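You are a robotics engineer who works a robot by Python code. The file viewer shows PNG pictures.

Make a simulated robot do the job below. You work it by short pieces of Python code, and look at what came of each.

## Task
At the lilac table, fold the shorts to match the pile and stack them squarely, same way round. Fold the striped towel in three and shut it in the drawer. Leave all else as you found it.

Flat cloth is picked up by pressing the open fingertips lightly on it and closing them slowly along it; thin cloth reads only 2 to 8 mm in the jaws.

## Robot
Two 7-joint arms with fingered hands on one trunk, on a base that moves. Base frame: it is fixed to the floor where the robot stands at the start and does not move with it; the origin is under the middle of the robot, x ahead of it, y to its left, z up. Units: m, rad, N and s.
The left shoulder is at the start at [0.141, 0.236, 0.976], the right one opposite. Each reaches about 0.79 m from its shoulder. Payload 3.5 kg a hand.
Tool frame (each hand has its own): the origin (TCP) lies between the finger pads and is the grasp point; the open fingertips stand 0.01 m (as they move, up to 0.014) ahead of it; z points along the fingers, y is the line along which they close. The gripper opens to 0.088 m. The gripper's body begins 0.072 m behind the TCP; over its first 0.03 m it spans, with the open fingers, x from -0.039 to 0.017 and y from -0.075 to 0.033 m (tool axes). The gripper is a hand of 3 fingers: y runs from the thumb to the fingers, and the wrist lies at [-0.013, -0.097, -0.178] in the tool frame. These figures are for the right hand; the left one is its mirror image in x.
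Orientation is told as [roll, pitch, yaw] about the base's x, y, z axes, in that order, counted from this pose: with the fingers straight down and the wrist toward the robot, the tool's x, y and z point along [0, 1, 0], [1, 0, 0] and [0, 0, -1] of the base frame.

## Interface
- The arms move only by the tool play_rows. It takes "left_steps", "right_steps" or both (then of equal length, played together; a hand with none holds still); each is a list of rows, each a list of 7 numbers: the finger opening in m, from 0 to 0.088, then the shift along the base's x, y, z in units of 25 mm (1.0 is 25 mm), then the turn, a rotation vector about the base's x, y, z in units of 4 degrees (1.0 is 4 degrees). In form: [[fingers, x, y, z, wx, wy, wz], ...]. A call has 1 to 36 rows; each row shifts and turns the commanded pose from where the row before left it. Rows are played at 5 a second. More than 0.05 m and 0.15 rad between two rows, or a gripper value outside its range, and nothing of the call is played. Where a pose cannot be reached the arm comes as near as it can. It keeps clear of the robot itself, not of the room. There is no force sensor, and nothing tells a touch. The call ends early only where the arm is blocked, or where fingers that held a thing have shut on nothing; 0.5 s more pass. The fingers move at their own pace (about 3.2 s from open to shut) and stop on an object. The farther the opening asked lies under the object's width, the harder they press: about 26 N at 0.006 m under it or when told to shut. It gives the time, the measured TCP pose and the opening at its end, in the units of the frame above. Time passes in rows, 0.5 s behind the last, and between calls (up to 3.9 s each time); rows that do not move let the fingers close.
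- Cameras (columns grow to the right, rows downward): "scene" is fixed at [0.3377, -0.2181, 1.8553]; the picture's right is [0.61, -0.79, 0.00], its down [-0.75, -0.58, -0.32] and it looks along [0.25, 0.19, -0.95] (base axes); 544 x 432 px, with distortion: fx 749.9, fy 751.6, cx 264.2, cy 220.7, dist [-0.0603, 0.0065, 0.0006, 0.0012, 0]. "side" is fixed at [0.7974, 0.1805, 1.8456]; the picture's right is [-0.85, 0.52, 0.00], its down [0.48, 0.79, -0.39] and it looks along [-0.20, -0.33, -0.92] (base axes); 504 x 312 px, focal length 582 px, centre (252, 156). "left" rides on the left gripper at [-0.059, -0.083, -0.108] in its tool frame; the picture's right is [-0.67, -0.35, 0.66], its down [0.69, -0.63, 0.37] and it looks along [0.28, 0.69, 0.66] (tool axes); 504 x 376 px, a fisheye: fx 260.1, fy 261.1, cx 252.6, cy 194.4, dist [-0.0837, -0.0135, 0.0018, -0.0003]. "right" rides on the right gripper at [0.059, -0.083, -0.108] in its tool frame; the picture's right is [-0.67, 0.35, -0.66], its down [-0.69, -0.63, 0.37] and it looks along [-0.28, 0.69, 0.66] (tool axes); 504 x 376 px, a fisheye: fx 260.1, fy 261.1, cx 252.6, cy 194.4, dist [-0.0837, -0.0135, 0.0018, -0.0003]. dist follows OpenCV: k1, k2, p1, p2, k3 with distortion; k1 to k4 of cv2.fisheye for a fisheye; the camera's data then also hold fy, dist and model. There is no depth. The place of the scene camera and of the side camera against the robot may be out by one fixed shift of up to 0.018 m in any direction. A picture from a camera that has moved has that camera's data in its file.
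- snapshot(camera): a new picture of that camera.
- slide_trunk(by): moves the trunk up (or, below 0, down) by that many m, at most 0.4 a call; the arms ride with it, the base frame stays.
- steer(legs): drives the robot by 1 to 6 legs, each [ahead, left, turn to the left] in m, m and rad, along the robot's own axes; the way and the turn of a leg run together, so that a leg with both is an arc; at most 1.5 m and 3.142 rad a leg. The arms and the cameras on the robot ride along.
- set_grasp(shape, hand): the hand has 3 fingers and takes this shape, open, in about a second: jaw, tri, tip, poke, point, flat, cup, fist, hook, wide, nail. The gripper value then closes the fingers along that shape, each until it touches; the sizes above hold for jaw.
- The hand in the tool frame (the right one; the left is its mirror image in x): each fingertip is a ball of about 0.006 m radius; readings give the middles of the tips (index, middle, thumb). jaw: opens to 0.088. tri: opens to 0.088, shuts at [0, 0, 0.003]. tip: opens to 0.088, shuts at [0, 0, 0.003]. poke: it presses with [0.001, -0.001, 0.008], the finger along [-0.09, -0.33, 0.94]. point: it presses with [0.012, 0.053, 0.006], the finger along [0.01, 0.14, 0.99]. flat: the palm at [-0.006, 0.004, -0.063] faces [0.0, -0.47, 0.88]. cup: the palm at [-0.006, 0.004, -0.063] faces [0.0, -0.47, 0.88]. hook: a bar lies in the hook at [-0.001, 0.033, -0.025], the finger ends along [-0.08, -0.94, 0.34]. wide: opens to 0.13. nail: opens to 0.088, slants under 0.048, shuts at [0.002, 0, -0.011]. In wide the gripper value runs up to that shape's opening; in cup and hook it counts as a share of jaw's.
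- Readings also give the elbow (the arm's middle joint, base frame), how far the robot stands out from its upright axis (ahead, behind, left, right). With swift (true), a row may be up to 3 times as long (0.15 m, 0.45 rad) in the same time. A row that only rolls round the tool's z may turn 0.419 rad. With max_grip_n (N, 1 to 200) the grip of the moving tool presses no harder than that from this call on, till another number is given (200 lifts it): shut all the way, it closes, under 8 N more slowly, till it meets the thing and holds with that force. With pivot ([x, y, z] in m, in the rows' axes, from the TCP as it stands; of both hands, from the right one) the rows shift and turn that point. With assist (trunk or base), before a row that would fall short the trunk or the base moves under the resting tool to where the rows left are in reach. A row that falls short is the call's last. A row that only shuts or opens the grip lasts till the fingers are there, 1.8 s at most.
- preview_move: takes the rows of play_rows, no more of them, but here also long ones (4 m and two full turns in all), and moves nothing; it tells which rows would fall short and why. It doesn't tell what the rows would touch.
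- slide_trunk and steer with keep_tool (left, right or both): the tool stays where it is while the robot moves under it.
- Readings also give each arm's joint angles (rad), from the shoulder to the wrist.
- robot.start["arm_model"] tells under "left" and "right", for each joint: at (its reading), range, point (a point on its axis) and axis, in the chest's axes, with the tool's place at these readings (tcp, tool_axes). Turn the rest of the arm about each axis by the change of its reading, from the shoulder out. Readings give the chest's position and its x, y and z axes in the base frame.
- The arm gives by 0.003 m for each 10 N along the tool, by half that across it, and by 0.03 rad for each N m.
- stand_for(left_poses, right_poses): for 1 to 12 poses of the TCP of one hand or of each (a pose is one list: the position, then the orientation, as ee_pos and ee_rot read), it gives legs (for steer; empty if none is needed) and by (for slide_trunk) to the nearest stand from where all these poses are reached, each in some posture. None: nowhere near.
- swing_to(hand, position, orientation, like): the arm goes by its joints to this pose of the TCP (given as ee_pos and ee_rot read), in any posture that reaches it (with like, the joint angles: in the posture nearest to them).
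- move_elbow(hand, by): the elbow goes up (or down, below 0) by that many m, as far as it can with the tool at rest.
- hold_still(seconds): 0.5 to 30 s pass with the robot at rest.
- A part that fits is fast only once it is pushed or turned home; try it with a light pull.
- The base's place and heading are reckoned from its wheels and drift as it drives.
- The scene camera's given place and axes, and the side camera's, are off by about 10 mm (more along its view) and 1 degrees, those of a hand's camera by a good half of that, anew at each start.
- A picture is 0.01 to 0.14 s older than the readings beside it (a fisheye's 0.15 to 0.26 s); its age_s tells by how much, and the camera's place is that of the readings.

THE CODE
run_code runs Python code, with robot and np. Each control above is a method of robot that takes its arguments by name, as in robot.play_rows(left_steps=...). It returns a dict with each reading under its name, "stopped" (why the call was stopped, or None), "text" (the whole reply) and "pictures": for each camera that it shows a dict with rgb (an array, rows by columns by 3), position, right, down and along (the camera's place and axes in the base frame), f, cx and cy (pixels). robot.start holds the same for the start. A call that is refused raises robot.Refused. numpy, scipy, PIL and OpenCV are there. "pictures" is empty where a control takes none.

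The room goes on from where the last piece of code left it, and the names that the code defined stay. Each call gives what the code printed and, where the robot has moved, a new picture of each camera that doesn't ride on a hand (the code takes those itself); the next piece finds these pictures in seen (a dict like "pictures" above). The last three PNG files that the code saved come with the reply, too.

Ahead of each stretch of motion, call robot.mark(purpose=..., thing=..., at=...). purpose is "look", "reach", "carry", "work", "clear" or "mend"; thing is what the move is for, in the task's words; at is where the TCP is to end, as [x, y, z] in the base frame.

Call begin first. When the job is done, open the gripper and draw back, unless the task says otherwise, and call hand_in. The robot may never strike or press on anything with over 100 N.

Request:
begin()

```text
The code runs in /workdir/runs/start0.
clock: 0.0
left_ee_pos: [0.5338, 0.1712, 0.8422]
left_ee_rot: [0.0, 0.002, 0.002]
left_grip_width: 0.0878
left_shape: jaw
left_fingertips: [[-0.0055, 0.0492, 0.0024], [0.0088, 0.0503, 0.0022], [0.0007, -0.0499, 0.001]]
left_joint angles: [1.389, 1.173, -0.712, 2.271, 1.688, -2.056, 1.957]
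left_elbow: [0.353, 0.449, 0.947]
right_ee_pos: [0.4556, -0.2632, 0.9463]
right_ee_rot: [0.0, 0.0, -0.002]
right_grip_width: 0.0874
right_shape: jaw
right_fingertips: [[0.0048, 0.0491, 0.0026], [-0.0085, 0.0503, 0.0031], [0.0, -0.0502, 0.0013]]
right_joint angles: [1.271, 1.782, -0.293, 2.403, -2.128, 1.78, -2.585]
right_elbow: [0.216, -0.517, 1.056]
trunk travel left (down, up): [-0.078, 0.377]
robot x, y, heading: [0.0, 0.0007, -0.004]
stands out: [0.6, 0.24, 0.52, 0.58]
chest position: [0.0839, -0.0004, 0.982]
chest axes: [[0.9303, 0.0001, -0.3669], [0.0, 1.0, 0.0004], [0.3669, -0.0003, 0.9303]]
at 0 s; pictures: scene, side
```

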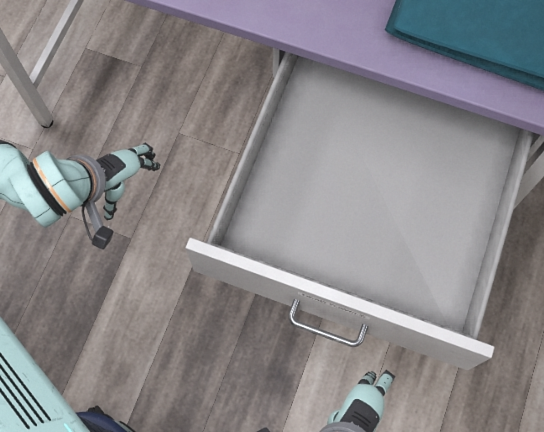

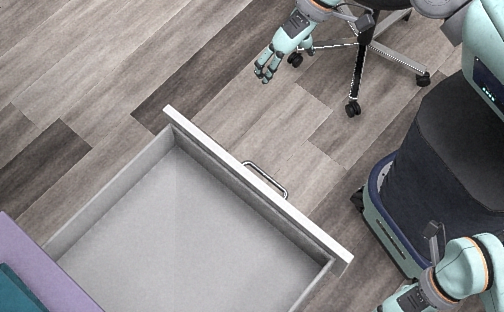

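```python
import numpy as np, cv2, json
from PIL import Image
print(robot.start.keys())
print(robot.start['arm_model'])
for k,v in robot.start['pictures'].items():
    print(k,{a:b for a,b in v.items() if a!='rgb'})
def save(p,name,s=2):
    im=Image.fromarray(np.asarray(p['rgb']).astype(np.uint8)); im=im.resize((im.width*s,im.height*s),Image.LANCZOS); im.save(name)
for c in ['left','right']:
    r=robot.snapshot(camera=c)
    p=r['pictures'][c]
    print(c,{a:b for a,b in p.items() if a!='rgb'})
    save(p,c+'.png')
```

```text
dict_keys(['stopped', 'text', 'clock', 'left_ee_pos', 'left_ee_rot', 'left_grip_width', 'left_shape', 'left_fingertips', 'left_joint angles', 'left_elbow', 'right_ee_pos', 'right_ee_rot', 'right_grip_width', 'right_shape', 'right_fingertips', 'right_joint angles', 'right_elbow', 'trunk travel left (down, up)', 'robot x, y, heading', 'stands out', 'chest position', 'chest axes', 'pictures', 'arm_model'])
{'left': {'at': [1.38911, 1.17356, -0.7114, 2.27155, 1.68738, -2.05582, 1.95582], 'range': [[-1.15192, 2.96706], [-0.40143, 2.56563], [-2.56563, 2.56563], [0.03491, 2.51327], [-2.86234, 2.86234], [-2.86234, 2.86234], [-3.00197, 3.00197]], 'point': [[0.0354, 0.1734, 0.0], [0.055, 0.2359, 0.0156], [0.112, 0.3052, 0.0263], [0.2631, 0.4497, 0.0658], [0.2953, 0.3688, 0.1061], [0.3094, 0.1845, 0.1662], [0.3564, 0.1845, 0.1376]], 'axis': [[0.0012, -0.9554, -0.2952], [0.1766, -0.2904, 0.9405], [-0.6311, -0.7667, -0.1182], [0.4569, -0.2442, -0.8553], [-0.0723, 0.9482, -0.3094], [-0.8447, 0.3241, -0.426], [-0.8544, -0.0004, 0.5196]], 'slides': [False, False, False, False, False, False, False], 'tcp': [0.4651, 0.1718, 0.0368], 'tool_axes': [[-0.0009, 1.0, -0.0007], [0.9292, 0.0011, 0.3697], [0.3697, -0.0003, -0.9292]]}, 'right': {'at': [1.27112, 1.78163, -0.29304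, 2.40419, -2.12738, 1.78076, -2.58501], 'range': [[-1.15192, 2.96706], [-0.40143, 2.56563], [-2.56563, 2.56563], [0.03491, 2.51327], [-2.86234, 2.86234], [-2.86234, 2.86234], [-3.00197, 3.00197]], 'point': [[0.0354, -0.1727, 0.0001], [0.0544, -0.2359, 0.0136], [0.0619, -0.3226, 0.038], [0.0956, -0.517, 0.1176], [0.1375, -0.4483, 0.1699], [0.1979, -0.275, 0.2339], [0.2449, -0.275, 0.2054]], 'axis': [[-0.0014, -0.9552, 0.2958], [-0.2913, -0.2826, -0.9139], [0.0837, -0.9592, 0.2699], [-0.8282, 0.0837, 0.5542], [0.3107, 0.8915, 0.3296], [0.1913, 0.7349, -0.6506], [0.8551, -0.001, -0.5186]], 'slides': [False, False, False, False, False, False, False], 'tcp': [0.3538, -0.2625, 0.1047], 'tool_axes': [[0.0011, 1.0, -0.0001], [0.9287, -0.001, 0.3708], [0.3708, -0.0005, -0.9287]]}}
scene {'position': array([ 0.3377, -0.2181,  1.8553]), 'right': array([ 0.6131, -0.79  ,  0.    ]), 'down': array([-0.7491, -0.5814, -0.3176]), 'along': array([ 0.2509,  0.1947, -0.9482]), 'f': 749.9, 'cx': 264.2, 'cy': 220.7, 'fy': 751.6, 'dist': array([-0.0603,  0.0065,  0.0006,  0.0012,  0.    ]), 'model': 'radial', 'age_s': 0.095}
right {'position': array([ 0.3733, -0.2045,  1.0543]), 'right': array([ 0.3489, -0.6689,  0.6565]), 'down': array([-0.6295, -0.6861, -0.3646]), 'along': array([ 0.6943, -0.286 , -0.6604]), 'f': 260.1, 'cx': 252.6, 'cy': 194.4, 'fy': 261.1, 'dist': array([-0.0837, -0.0135,  0.0018, -0.0003]), 'model': 'fisheye', 'age_s': 0.228}
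left {'position': array([0.4505, 0.1123, 0.9508]), 'right': array([-0.3481, -0.6716, -0.6541]), 'down': array([-0.6317,  0.6836, -0.3657]), 'along': array([ 0.6927,  0.2858, -0.6622]), 'f': 260.1, 'cx': 252.6, 'cy': 194.4, 'fy': 261.1, 'dist': array([-0.0837, -0.0135,  0.0018, -0.0003]), 'model': 'fisheye', 'age_s': 0.232}
side {'position': array([0.7974, 0.1805, 1.8456]), 'right': array([-0.8532,  0.5216,  0.    ]), 'down': array([ 0.4802,  0.7855, -0.3903]), 'along': array([-0.2036, -0.333 , -0.9207]), 'f': 582.2, 'cx': 252.0, 'cy': 156.0, 'age_s': 0.098}
left {'position': array([0.4505, 0.1123, 0.9508]), 'right': array([-0.3481, -0.6716, -0.6541]), 'down': array([-0.6317,  0.6836, -0.3657]), 'along': array([ 0.6927,  0.2858, -0.6622]), 'f': 260.1, 'cx': 252.6, 'cy': 194.4, 'fy': 261.1, 'dist': array([-0.0837, -0.0135,  0.0018, -0.0003]), 'model': 'fisheye', 'age_s': 0.232}
right {'position': array([ 0.3733, -0.2045,  1.0543]), 'right': array([ 0.3489, -0.6689,  0.6565]), 'down': array([-0.6295, -0.6861, -0.3646]), 'along': array([ 0.6943, -0.286 , -0.6604]), 'f': 260.1, 'cx': 252.6, 'cy': 194.4, 'fy': 261.1, 'dist': array([-0.0837, -0.0135,  0.0018, -0.0003]), 'model': 'fisheye', 'age_s': 0.228}
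at 0 s; pictures: left.png, right.png
```

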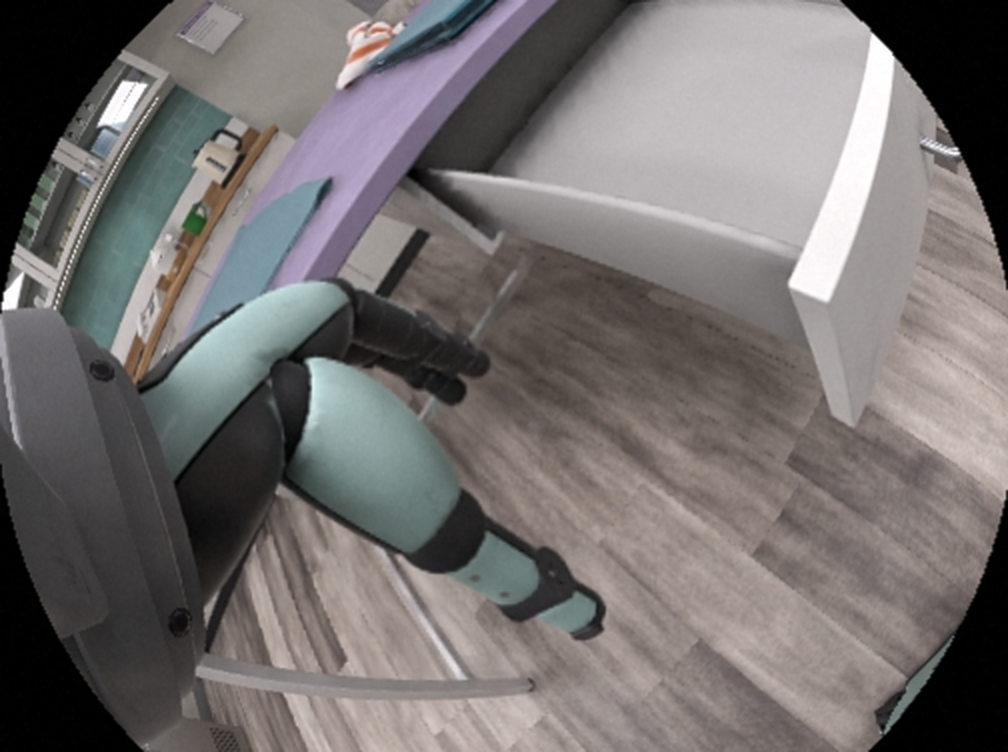

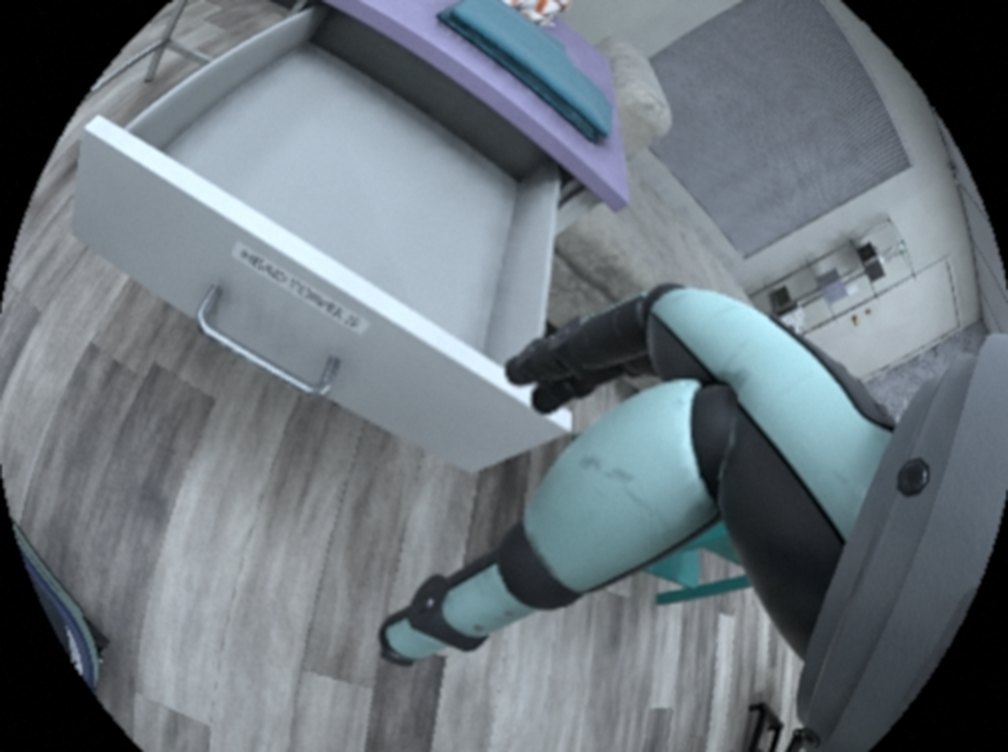

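```python
from scipy.spatial.transform import Rotation as Rot
def Kof(p): return np.array([[p['f'],0,p['cx']],[0,p.get('fy',p['f']),p['cy']],[0,0,1.]])
def Rof(p):
    R=np.array([p['right'],p['down'],p['along']],float).T
    u,s,vt=np.linalg.svd(R); return u@vt
def ray(p,uv):
    uv=np.array(uv,float).reshape(-1,1,2)
    m=p.get('model')
    if m=='fisheye':
        x=(uv[:,0,0]-p['cx'])/p['f']; y=(uv[:,0,1]-p['cy'])/p['fy']; td=np.hypot(x,y); k=p['dist']; t=td.copy()
        for i in range(30):
            g=t*(1+k[0]*t**2+k[1]*t**4+k[2]*t**6+k[3]*t**8)-td
            dg=1+3*k[0]*t**2+5*k[1]*t**4+7*k[2]*t**6+9*k[3]*t**8
            t=t-g/dg
        s=np.sin(t)/np.maximum(td,1e-9)
        d=np.stack([x*s,y*s,np.cos(t)],1)
    else:
        n=cv2.undistortPoints(uv,Kof(p),np.array(p.get('dist',np.zeros(5)),float))[:,0]
        d=np.c_[n,np.ones(len(n))]; d/=np.linalg.norm(d,axis=1,keepdims=True)
    return d@Rof(p).T
def proj(p,X):
    X=np.array(X,float).reshape(-1,3); c=(X-np.array(p['position']))@Rof(p)
    if p.get('model')=='fisheye':
        r=np.hypot(c[:,0],c[:,1]); t=np.arctan2(r,c[:,2]); k=p['dist']
        td=t*(1+k[0]*t**2+k[1]*t**4+k[2]*t**6+k[3]*t**8); td=np.where(t>1.45,50,td); s=td/np.maximum(r,1e-9)
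        return np.c_[c[:,0]*s*p['f']+p['cx'],c[:,1]*s*p['fy']+p['cy']]
    x=c[:,0]/c[:,2]; y=c[:,1]/c[:,2]; k=np.array(p.get('dist',np.zeros(5)),float); r2=x*x+y*y
    rad=1+k[0]*r2+k[1]*r2**2+k[4]*r2**3
    xd=x*rad+2*k[2]*x*y+k[3]*(r2+2*x*x); yd=y*rad+k[2]*(r2+2*y*y)+2*k[3]*x*y
    return np.c_[xd*p['f']+p['cx'],yd*p.get('fy',p['f'])+p['cy']]
def onz(p,uv,z):
    d=ray(p,uv); o=np.array(p['position']); t=(z-o[2])/d[:,2]; return o+d*t[:,None]
def tri(obs):
    A=np.zeros((3,3)); b=np.zeros(3); L=[]
    for p,uv in obs:
        d=ray(p,uv)[0]; o=np.array(p['position']); M=np.eye(3)-np.outer(d,d); A+=M; b+=M@o; L.append((M,o))
    X=np.linalg.solve(A,b); return X,[round(float(np.linalg.norm(M@(X-o))),4) for M,o in L]
np.set_printoptions(precision=4,suppress=True,linewidth=160)
P0={c:robot.snapshot(camera=c)['pictures'][c] for c in ['scene','side','left','right']}
save(P0['scene'],'scene.png',2); save(P0['side'],'side.png',2)
# drawer front top corners
print('front left outer',tri([(P0['scene'],(186,249)),(P0['side'],(349,263)),(P0['left'],(414,151)),(P0['right'],(42,63))]))
print('front right outer',tri([(P0['scene'],(490,358)),(P0['side'],(169,104)),(P0['right'],(285,214))]))
```

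```text
front left outer (array([0.5205, 0.0667, 0.7998]), [0.0091, 0.0083, 0.0077, 0.0026])
front right outer (array([ 0.6503, -0.3756,  0.8106]), [0.0022, 0.0021, 0.0015])
at 0 s; pictures: scene.png, side.png
```

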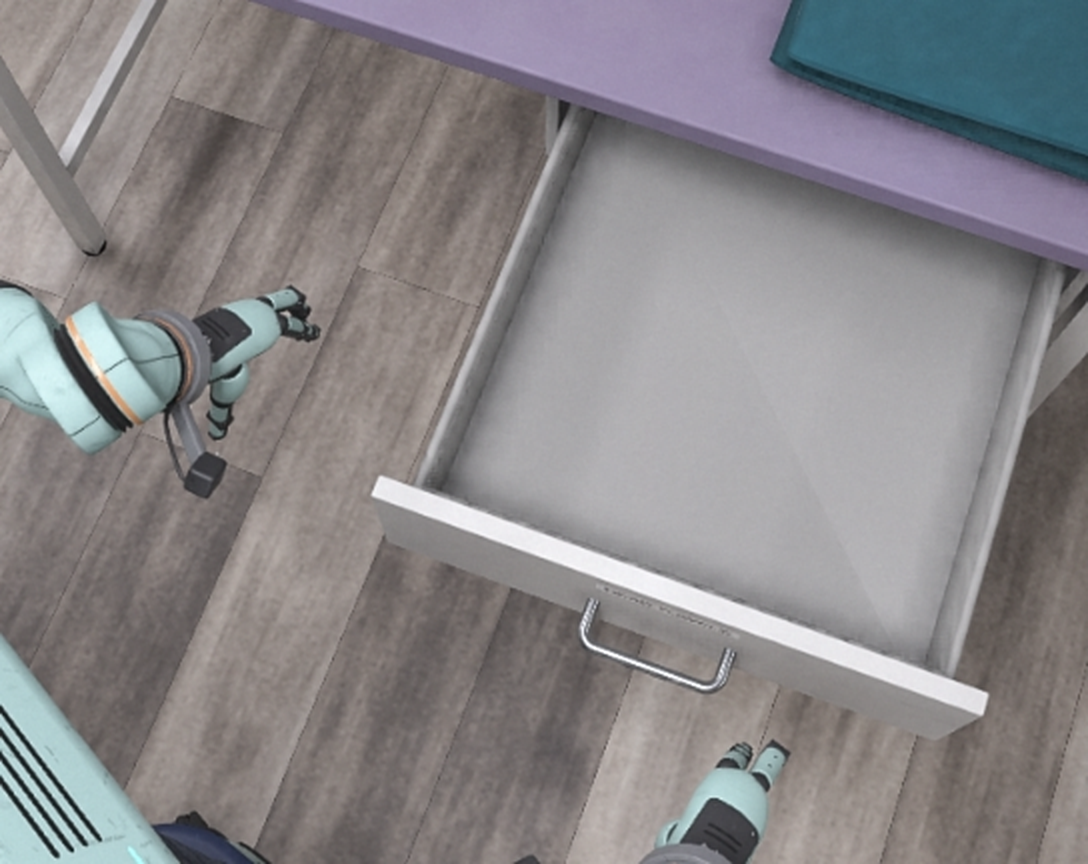

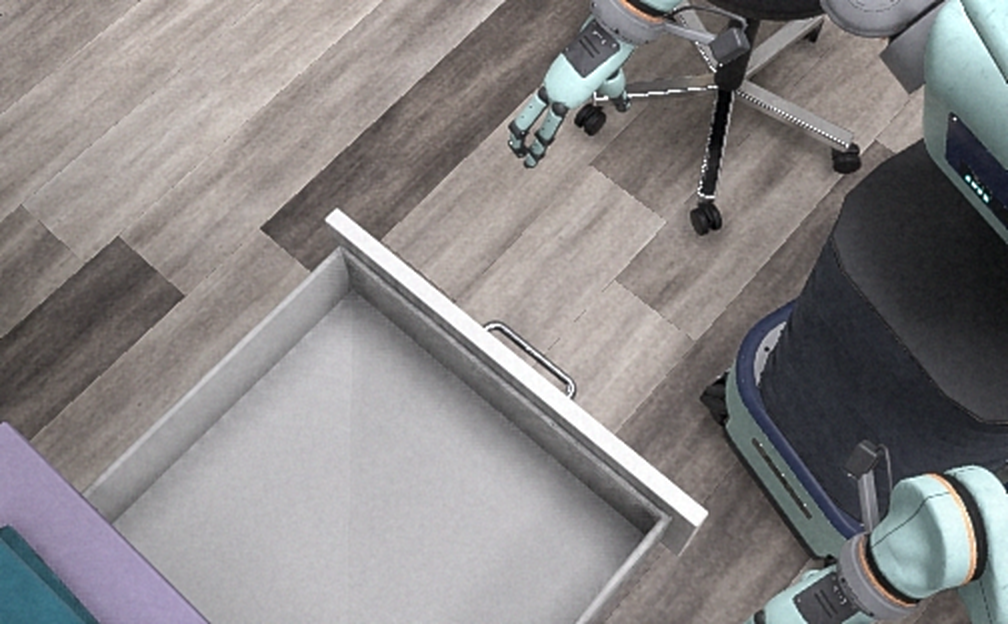

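```python
def virt(p,look,fov=90,W=1000,H=750,up=(0,0,1)):
    a=np.array(look,float); a/=np.linalg.norm(a); r=np.cross(a,up); r/=np.linalg.norm(r); d=np.cross(a,r)
    f=W/2/np.tan(np.radians(fov/2)); u,v=np.meshgrid(np.arange(W),np.arange(H))
    D=a+((u-W/2)/f)[...,None]*r+((v-H/2)/f)[...,None]*d
    uv=proj(p,np.array(p['position'])+D.reshape(-1,3)).reshape(H,W,2).astype(np.float32)
    return cv2.remap(np.asarray(p['rgb']).astype(np.uint8),uv[...,0],uv[...,1],cv2.INTER_CUBIC)
def crop(p,u0,v0,u1,v1,s,name=None,grid=10):
    im=np.asarray(p['rgb']).astype(np.uint8)[v0:v1,u0:u1]
    im=cv2.resize(im,None,fx=s,fy=s,interpolation=cv2.INTER_CUBIC)
    if grid:
        for u in range((u0//grid+1)*grid,u1,grid):
            x=int((u-u0+.5)*s); cv2.line(im,(x,0),(x,8),(255,255,0),1)
            if u%(2*grid)==0: cv2.putText(im,str(u),(x-12,20),0,0.4,(255,255,0),1)
        for v in range((v0//grid+1)*grid,v1,grid):
            y=int((v-v0+.5)*s); cv2.line(im,(0,y),(8,y),(255,255,0),1)
            if v%(2*grid)==0: cv2.putText(im,str(v),(10,y+4),0,0.4,(255,255,0),1)
    if name: Image.fromarray(im).save(name)
    return im
Image.fromarray(virt(P0['left'],(1,0.35,-0.25),110)).save('a.png')
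Image.fromarray(virt(P0['right'],(1,-0.1,-0.4),110)).save('b.png')
print('pile corner',tri([(P0['scene'],(386,31)),(P0['right'],(219,8)),(P0['left'],(183,35))]))
print('pile corner',tri([(P0['scene'],(386,31)),(P0['right'],(219,8))]))
for z in (0.82,0.84,0.86,0.88):
    print(z,'scene',onz(P0['scene'],[(150,0),(544,124)],z).round(3).tolist(),'side',onz(P0['side'],[(2,211),(103,311)],z).round(3).tolist(),'right',onz(P0['right'],[(314,101)],z).round(3).tolist())
print(tri([(P0['side'],(2,211)),(P0['right'],(314,101))]))
```

```text
pile corner (array([0.975 , 0.0561, 0.8584]), [0.0299, 0.0292, 0.0575])
pile corner (array([0.9664, 0.028 , 0.8481]), [0.0017, 0.0017])
0.82 scene [[0.796, 0.373, 0.82], [0.998, -0.249, 0.82]] side [[1.02, -0.337, 0.82], [0.94, -0.077, 0.82]] right [[1.061, -0.332, 0.82]]
0.84 scene [[0.787, 0.362, 0.84], [0.986, -0.248, 0.84]] side [[1.016, -0.326, 0.84], [0.937, -0.072, 0.84]] right [[1.002, -0.321, 0.84]]
0.86 scene [[0.779, 0.351, 0.86], [0.973, -0.248, 0.86]] side [[1.012, -0.316, 0.86], [0.935, -0.067, 0.86]] right [[0.944, -0.31, 0.86]]
0.88 scene [[0.77, 0.339, 0.88], [0.96, -0.247, 0.88]] side [[1.007, -0.306, 0.88], [0.932, -0.062, 0.88]] right [[0.885, -0.299, 0.88]]
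(array([ 1.0166, -0.326 ,  0.8361]), [0.0022, 0.0022])
at 0 s; pictures: a.png, b.png
```

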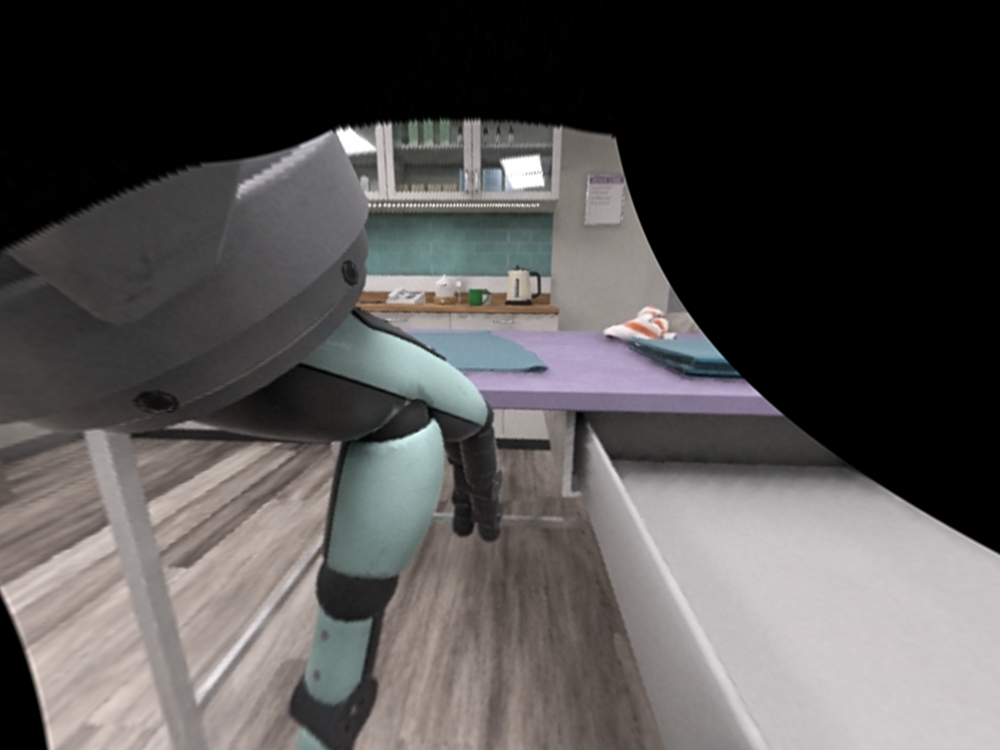

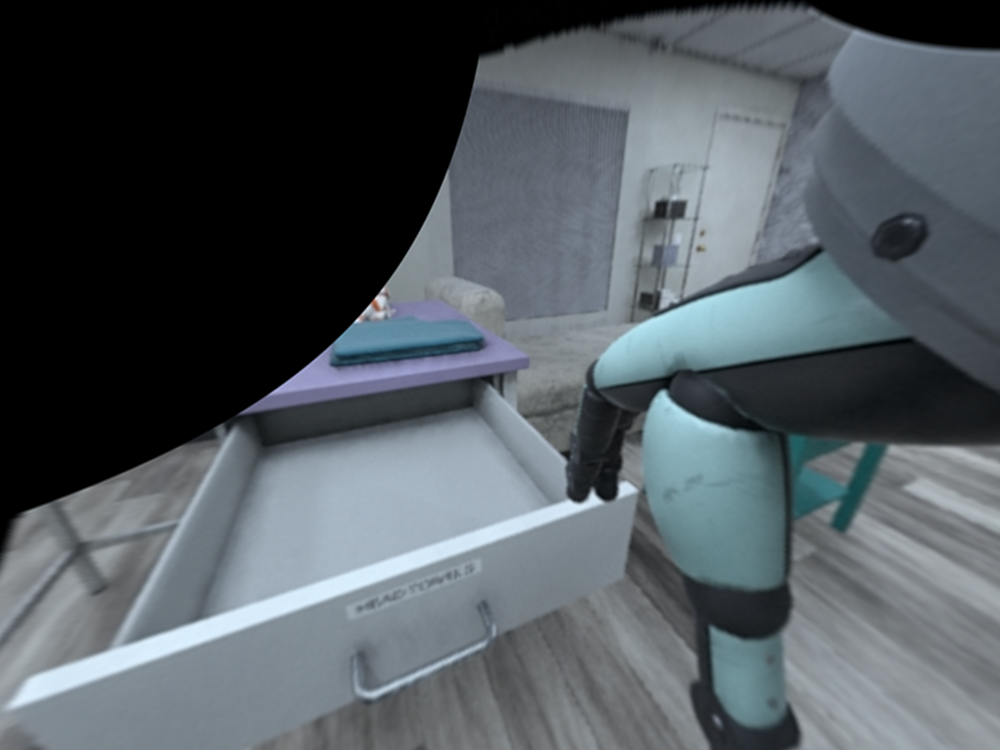

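```python
TZ=0.84
yaw0=np.radians(16.6); O0=np.array([1.017,-0.326])
U0=np.array([np.cos(yaw0),np.sin(yaw0)]); V0=np.array([-np.sin(yaw0),np.cos(yaw0)])
def toT(X):
    X=np.array(X,float).reshape(-1,np.shape(X)[-1]); return np.c_[(X[:,:2]-O0)@U0,(X[:,:2]-O0)@V0,X[:,2:]]
def frT(T):
    T=np.array(T,float).reshape(-1,np.shape(T)[-1]); return np.c_[O0+T[:,:1]*U0+T[:,1:2]*V0,T[:,2:]]
def ortho(p,u0,u1,v0,v1,z=None,res=0.001,name=None,grid=0.1):
    z=TZ if z is None else z
    us=np.arange(u1,u0,-res); vs=np.arange(v1,v0,-res); VV,UU=np.meshgrid(vs,us)
    X=frT(np.c_[UU.ravel(),VV.ravel(),np.full(UU.size,z)])
    uv=proj(p,X).reshape(len(us),len(vs),2).astype(np.float32)
    im=cv2.remap(np.asarray(p['rgb']).astype(np.uint8),uv[...,0],uv[...,1],cv2.INTER_CUBIC)
    if grid:
        ov=im.copy()
        for u in np.arange(np.ceil(u0/grid)*grid,u1,grid):
            y=int(round((u1-u)/res)); cv2.line(ov,(0,y),(im.shape[1],y),(255,255,0),1); cv2.putText(im,'%.2f'%u,(2,y-2),0,0.4,(255,255,0),1); cv2.putText(ov,'%.2f'%u,(2,y-2),0,0.4,(255,255,0),1)
        for v in np.arange(np.ceil(v0/grid)*grid,v1,grid):
            x=int(round((v1-v)/res)); cv2.line(ov,(x,0),(x,im.shape[0]),(255,255,0),1); cv2.putText(im,'%.2f'%v,(x+2,12),0,0.4,(255,255,0),1); cv2.putText(ov,'%.2f'%v,(x+2,12),0,0.4,(255,255,0),1)
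        im=cv2.addWeighted(im,0.72,ov,0.28,0)
    if name: Image.fromarray(im).save(name)
    return im
ortho(P0['left'],-0.2,1.1,-0.2,1.6,res=0.0018,name='a.png')
ortho(P0['right'],-0.2,1.1,-0.2,1.6,res=0.0018,name='b.png')
print('robot',toT([[0,0]]))
print('left front leg foot',toT(onz(P0['scene'],[(47,124)],0)),toT(onz(P0['left'],[(266,343)],0)))
print('drawer',toT([[0.5205,0.0667,0.8],[0.6503,-0.3756,0.81]]))
print('chair wheels',onz(P0['side'],[(295,60),(352,110),(423,79)],0.02))
print('base front',onz(P0['side'],[(365,200),(410,277),(365,170)],0.2))
```

```text
robot [[-0.8815  0.603 ]]
left front leg foot [[0.0038 1.1799 0.    ]] [[0.0256 1.1852 0.    ]]
drawer [[-0.3636  0.5182  0.8   ]
 [-0.3656  0.0572  0.81  ]]
chair wheels [[ 0.0602 -0.7234  0.02  ]
 [ 0.0012 -0.4462  0.02  ]
 [-0.2901 -0.4154  0.02  ]]
base front [[ 0.2209 -0.1181  0.2   ]
 [ 0.2466  0.1342  0.2   ]
 [ 0.1646 -0.1962  0.2   ]]
at 0 s; pictures: a.png, b.png
```

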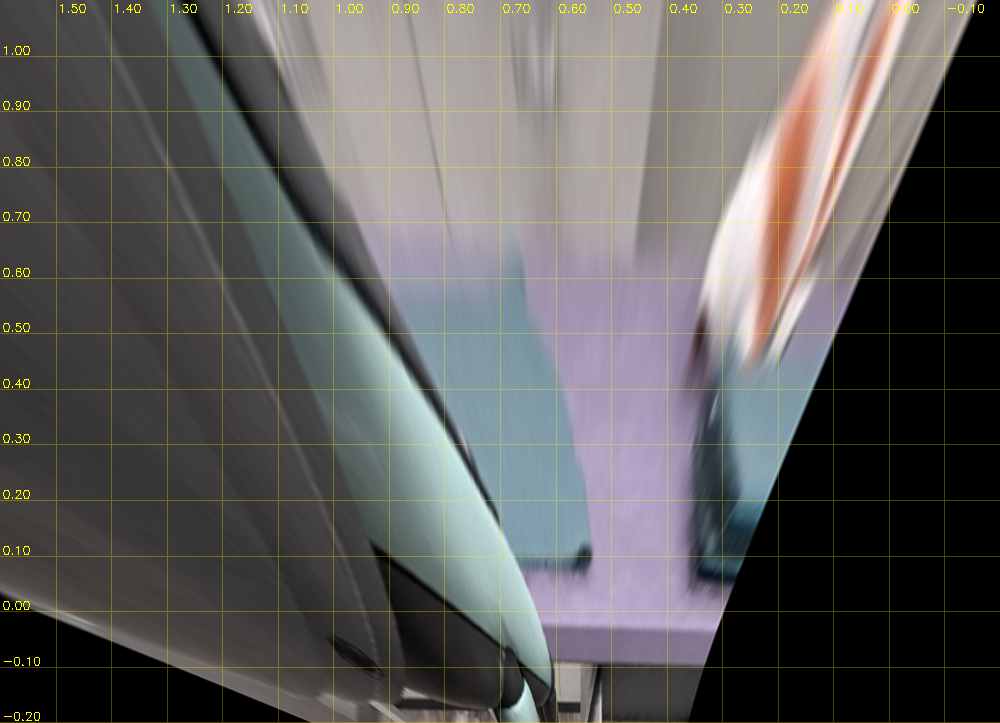

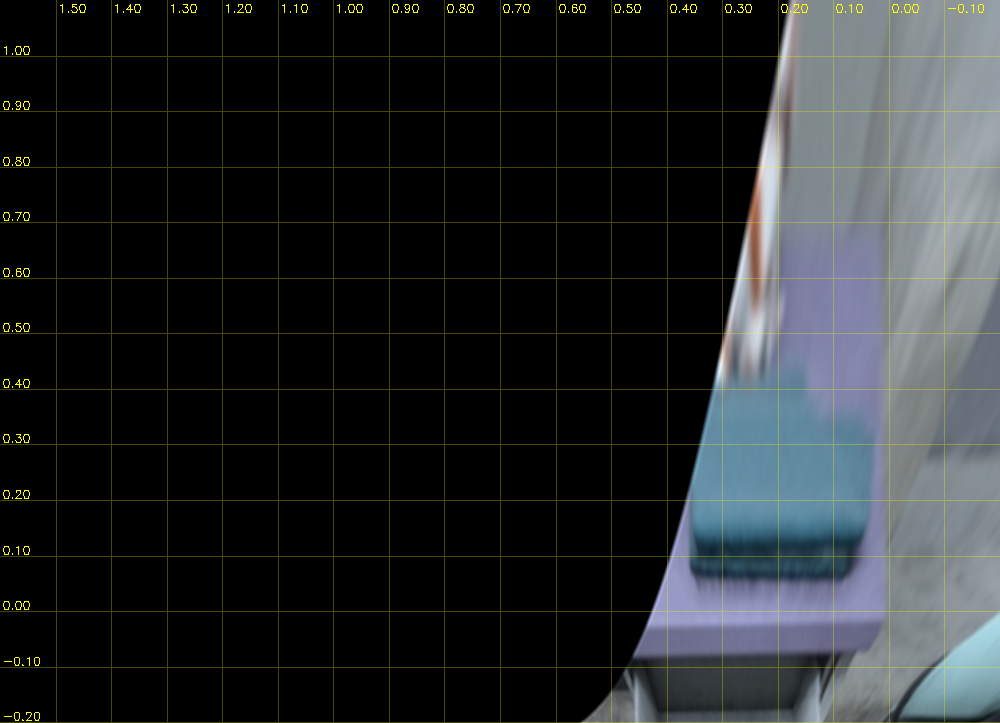

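```python
S=dict(robot.start)
def upd(r,show=True):
    global S
    S.update({k:v for k,v in r.items() if k not in('pictures','text')})
    if show:
        print('stopped:',r.get('stopped'),'| t',r.get('clock'))
        for h in('left','right'):
            print(h,'T',toT(r[h+'_ee_pos'])[0],'rot',np.degrees(r[h+'_ee_rot']).round(1),'w',r[h+'_grip_width'],'elb',toT(r[h+'_elbow'])[0].round(3),'q',r[h+'_joint angles'])
        b=r['robot x, y, heading']; print('base T',toT([b[:2]])[0],'hd',round(np.degrees(b[2]-yaw0),1),'chest',toT(r['chest position'])[0],'ax',np.round(r['chest axes'][0],3),'trunk',r['trunk travel left (down, up)'],'out',r['stands out'])
    return r
robot.mark(purpose='reach',thing='shorts',at=[0.53,0.17,1.06])
r=upd(robot.slide_trunk(by=0.22)); print(r['text'])
for c in ['left','right','scene']:
    p=robot.snapshot(camera=c)['pictures'][c]; P0[c+'1']=p
    print(c,p['position'])
    if c!='scene': save(p,c+'.png')
```

```text
stopped: None | t 3.3
left T [-0.3204  0.6142  1.0604] rot [-0.2  0.2  0.1] w 0.0878 elb [-0.488  0.932  1.216] q [1.26, 1.028, -1.025, 1.901, 1.443, -1.644, 1.642]
right T [-0.5195  0.2196  1.1641] rot [ 0.   0.  -0.1] w 0.0878 elb [-0.848  0.07   1.293] q [1.309, 1.497, -0.859, 2.164, -2.313, 1.648, -2.606]
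base T [-0.8813  0.6036] hd -16.8 chest [-0.8879  0.6044  1.2241] ax [ 0.998  0.    -0.068] trunk [-0.298, 0.157] out [0.6, 0.23, 0.49, 0.57]
clock: 3.3
left_ee_pos: [0.5345, 0.1711, 1.0604]
left_ee_rot: [-0.004, 0.003, 0.002]
left_grip_width: 0.0878
left_shape: jaw
left_fingertips: [[-0.0055, 0.0492, 0.0024], [0.0088, 0.0503, 0.0022], [0.0007, -0.0499, 0.001]]
left_joint angles: [1.26, 1.028, -1.025, 1.901, 1.443, -1.644, 1.642]
left_elbow: [0.283, 0.428, 1.216]
right_ee_pos: [0.4564, -0.264, 1.1641]
right_ee_rot: [0.0, 0.0, -0.002]
right_grip_width: 0.0878
right_shape: jaw
right_fingertips: [[0.0048, 0.0491, 0.0026], [-0.0085, 0.0503, 0.0031], [0.0, -0.0502, 0.0013]]
right_joint angles: [1.309, 1.497, -0.859, 2.164, -2.313, 1.648, -2.606]
right_elbow: [0.184, -0.501, 1.293]
trunk travel left (down, up): [-0.298, 0.157]
robot x, y, heading: [0.0, 0.0007, -0.004]
stands out: [0.6, 0.23, 0.49, 0.57]
chest position: [-0.0066, -0.0005, 1.2241]
chest axes: [[0.9977, 0.0, -0.0682], [0.0, 1.0, 0.0004], [0.0682, -0.0004, 0.9977]]
left [0.4515 0.1127 1.1694]
right [ 0.3742 -0.2053  1.272 ]
scene [ 0.3377 -0.2181  1.8553]
at 3 s; pictures: scene, side, left.png, right.png
```

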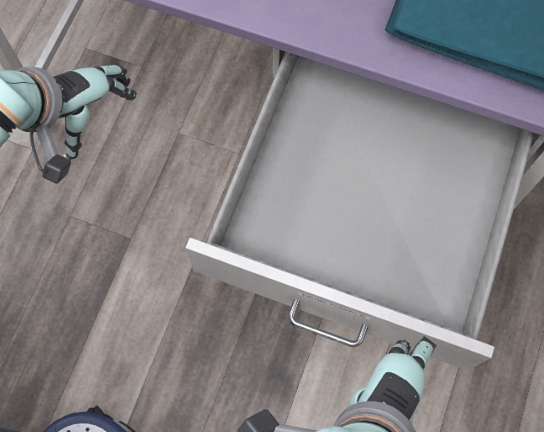

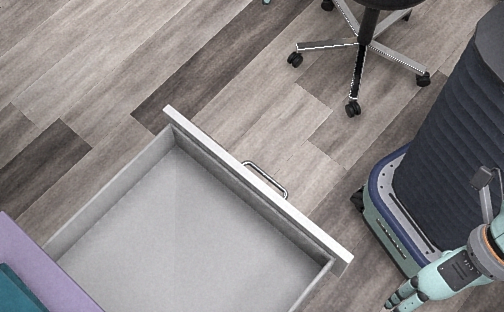

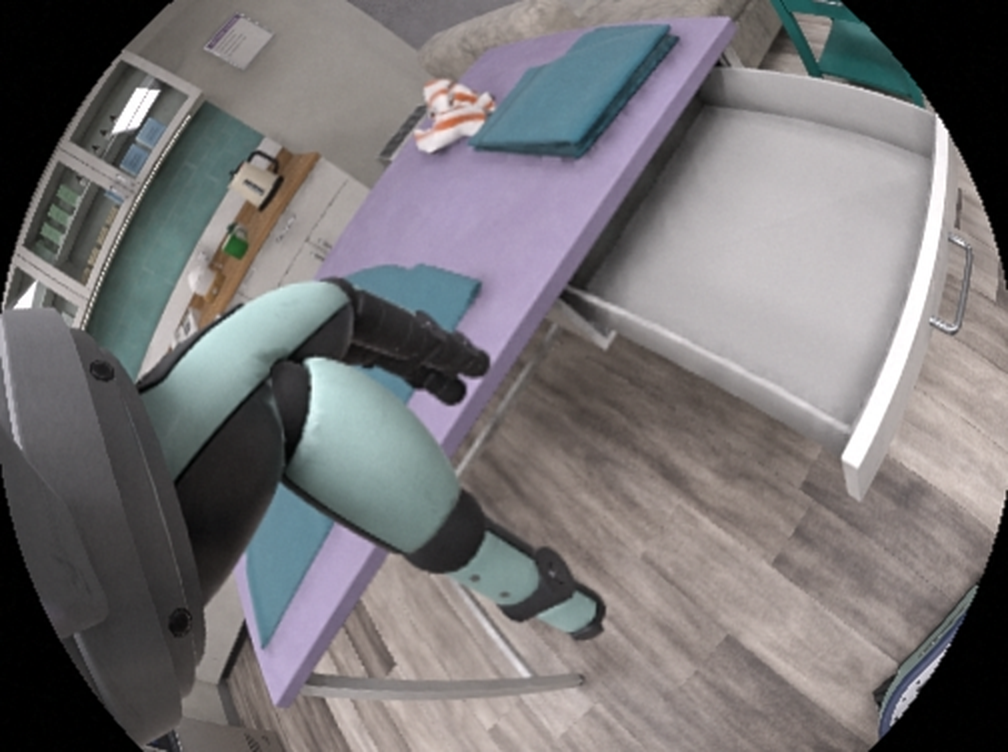

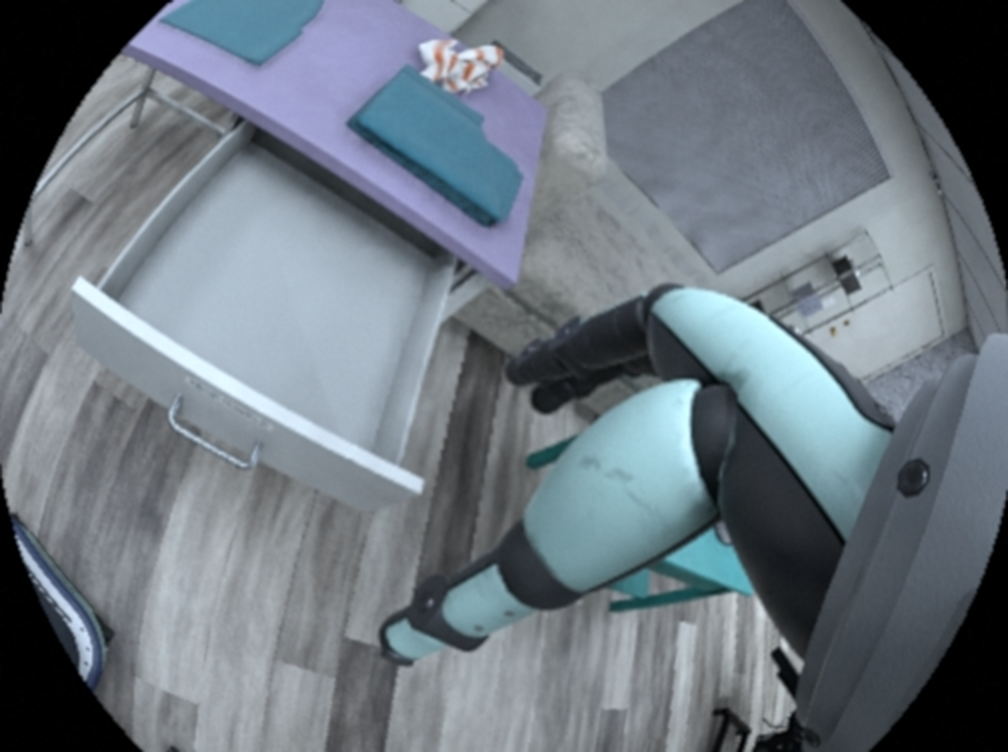

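```python
ortho(P0['left1'],-0.1,0.8,-0.1,1.4,res=0.0014,name='a.png')
ortho(P0['right1'],-0.1,0.8,-0.1,1.4,res=0.0014,name='b.png')
Image.fromarray(virt(P0['left1'],(0.6,-0.15,-0.33),55)).save('c.png')
```

```text
at 3 s; pictures: a.png, b.png, c.png
```

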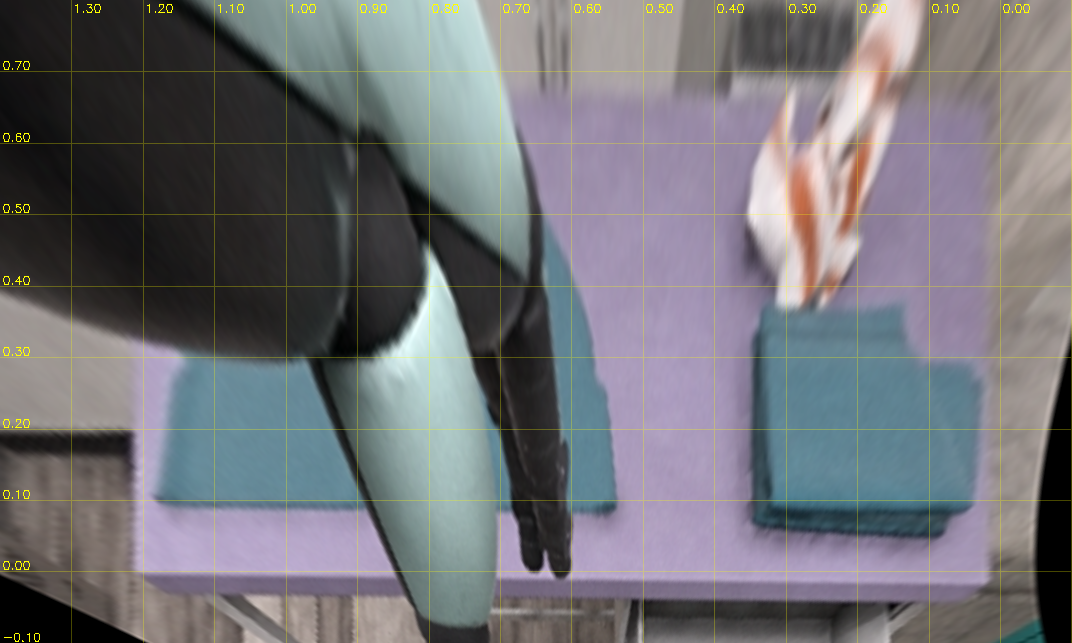

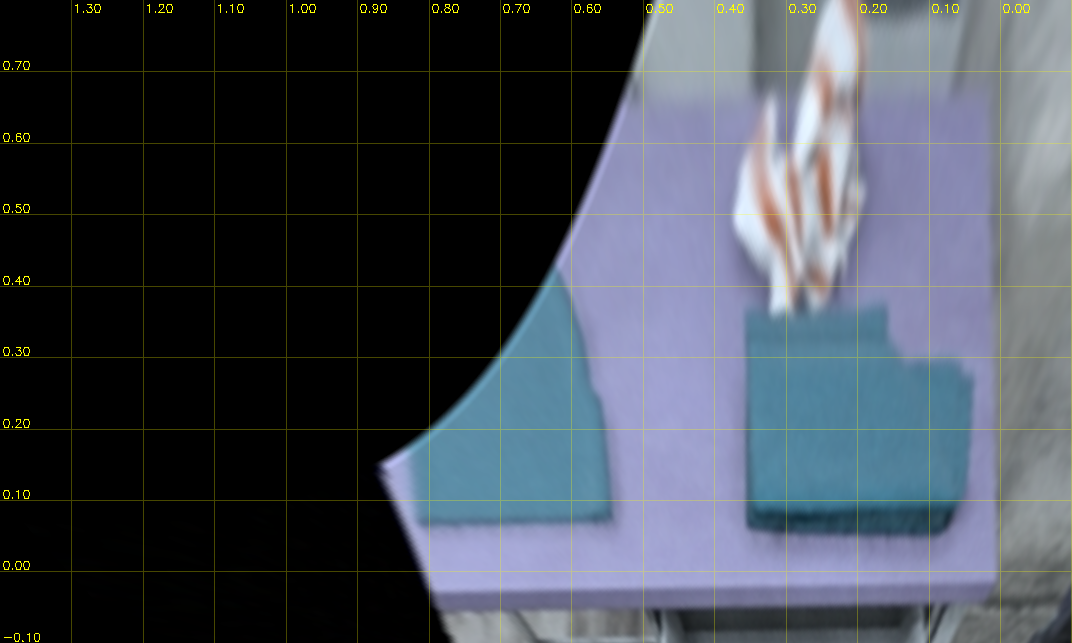

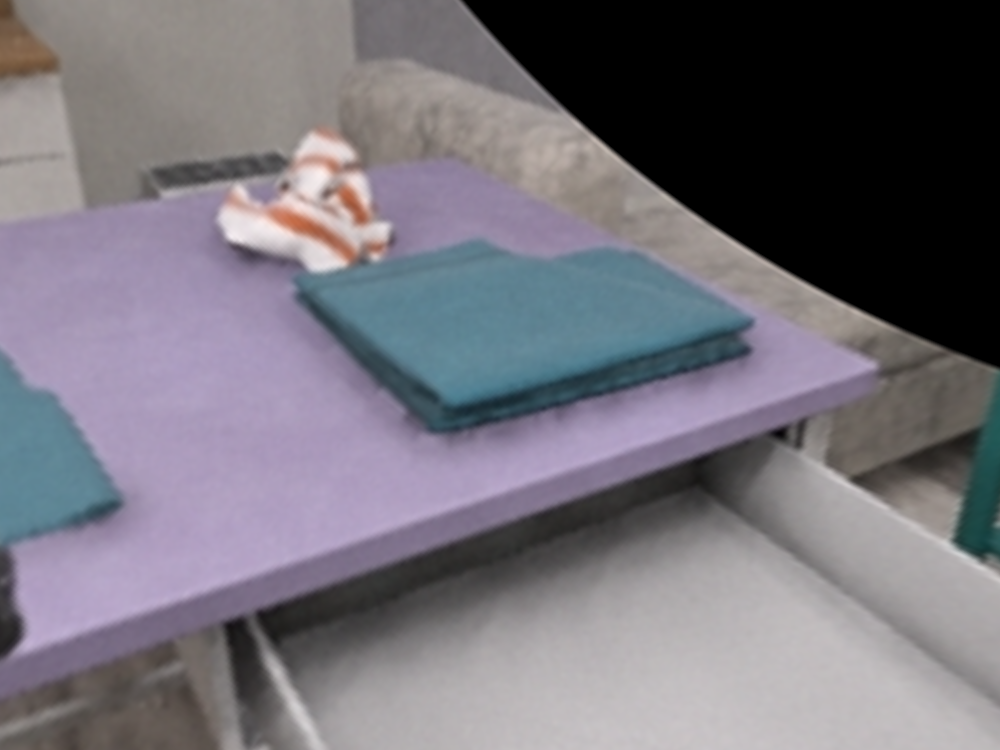

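```python
def legs_to(path):
    # path: list of (u,v,heading rel. table in deg)
    x,y,h=S['robot x, y, heading']; out=[]
    for u,v,hd in path:
        X=frT([[u,v]])[0]; h2=yaw0+np.radians(hd); th=h2-h
        d=np.array([[np.cos(h),np.sin(h)],[-np.sin(h),np.cos(h)]])@(X-[x,y])
        if abs(th)>1e-4:
            M=np.array([[np.sin(th),-(1-np.cos(th))],[1-np.cos(th),np.sin(th)]])/th; d=np.linalg.solve(M,d)
        out.append([float(d[0]),float(d[1]),float(th)]); x,y,h=X[0],X[1],h2
    return out
L=legs_to([(-0.66,0.85,0),(-0.31,0.85,0)]); print(L)
robot.mark(purpose='reach',thing='shorts',at=frT([[0.22,1.02,1.06]])[0].tolist())
r=upd(robot.steer(legs=L))
def snaps(cs=('scene','side','left','right')):
    return {c:robot.snapshot(camera=c)['pictures'][c] for c in cs}
P1=snaps()
for c in P1: print(c,toT(P1[c]['position']))
save(P1['left'],'left.png'); save(P1['right'],'right.png')
```

```text
[[0.18350387241154167, 0.2770947528678855, 0.2937246558310587], [0.3499999999999999, 8.392088401548175e-17, 0.0]]
stopped: None | t 8.1
left T [0.2212 1.0234 1.0618] rot [ 0.   0.1 16.5] w 0.0878 elb [-0.031  1.28   1.217] q [1.264, 1.03, -1.025, 1.904, 1.445, -1.651, 1.646]
right T [0.1423 0.5882 1.1656] rot [ 0.  -0.1 16.4] w 0.0878 elb [-0.131  0.352  1.293] q [1.311, 1.501, -0.855, 2.166, -2.311, 1.651, -2.608]
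base T [-0.3181  0.8525] hd 0.1 chest [-0.3197  0.8526  1.224 ] ax [ 0.956  0.283 -0.069] trunk [-0.299, 0.155] out [0.6, 0.26, 0.49, 0.57]
scene [[-0.6202  0.2975  1.8553]]
side [[-0.0657  0.5481  1.8456]]
left [[0.1378 0.9648 1.1704]]
right [[0.0598 0.6468 1.2734]]
at 8 s; pictures: scene, side, left.png, right.png
```

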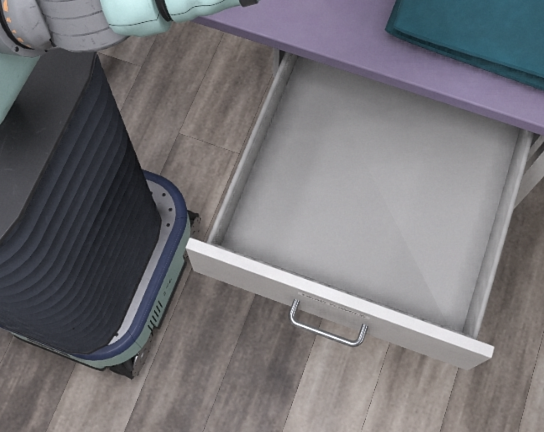

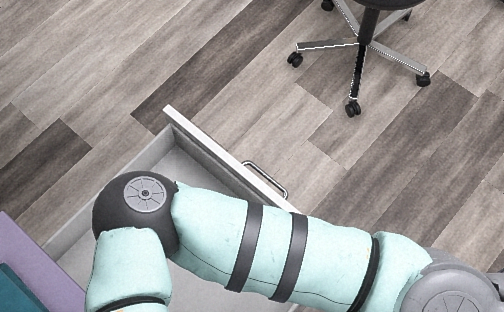

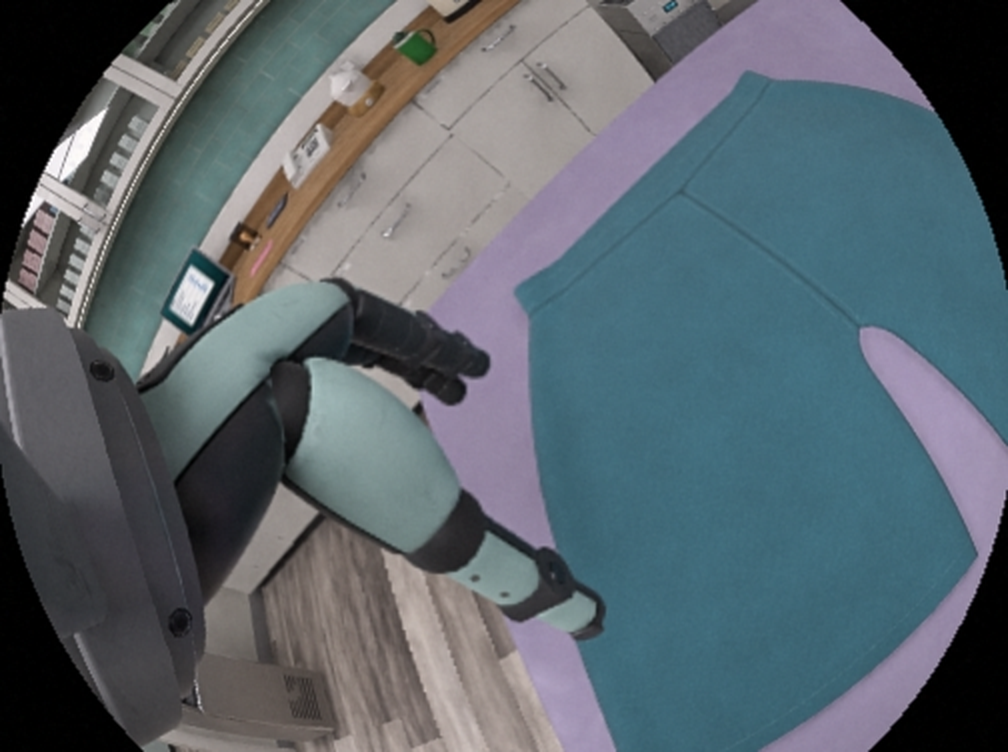

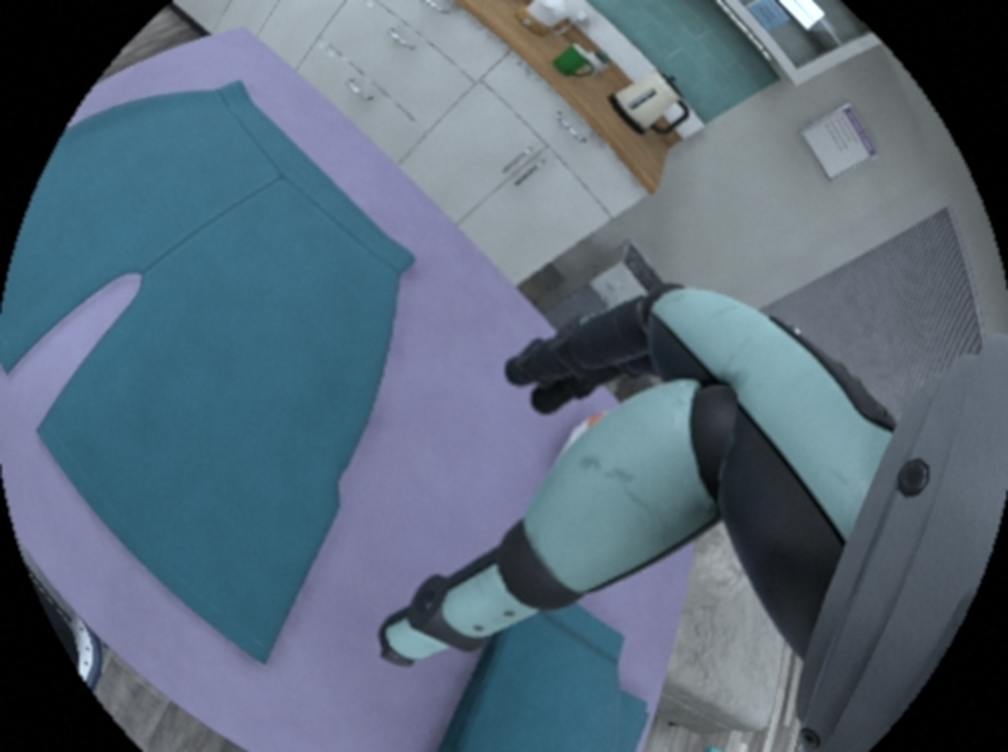

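```python
pl,pr=P1['left'],P1['right']
def h2(u,v): return ((u+.5)/2-.5,(v+.5)/2-.5)
for n,a,b in [('waist L',(514,292),(241,81)),('waist R',(747,70),(414,260)),('band mid',(683,191),(282,177)),('crotch',(861,326),(142,274)),('hem L in',(977,553),(9,373))]:
    X,e=tri([(pl,h2(*a)),(pr,h2(*b))]); print(n,toT(X)[0],e)
ortho(pl,-0.05,0.75,0.3,1.35,res=0.001,name='a.png')
ortho(pr,-0.05,0.75,-0.05,1.3,res=0.0012,name='b.png')
crop(pr,210,280,350,376,7,'c.png');
```

```text
waist L [0.561 1.04  0.85 ] [0.0028, 0.0028]
waist R [0.5624 0.6543 0.8412] [0.0018, 0.0018]
band mid [0.4936 0.8492 0.8434] [0.0015, 0.0015]
crotch [0.2709 0.8491 0.838 ] [0.003, 0.003]
hem L in [0.0831 0.8841 0.8302] [0.0022, 0.0022]
at 8 s; pictures: a.png, b.png, c.png
```

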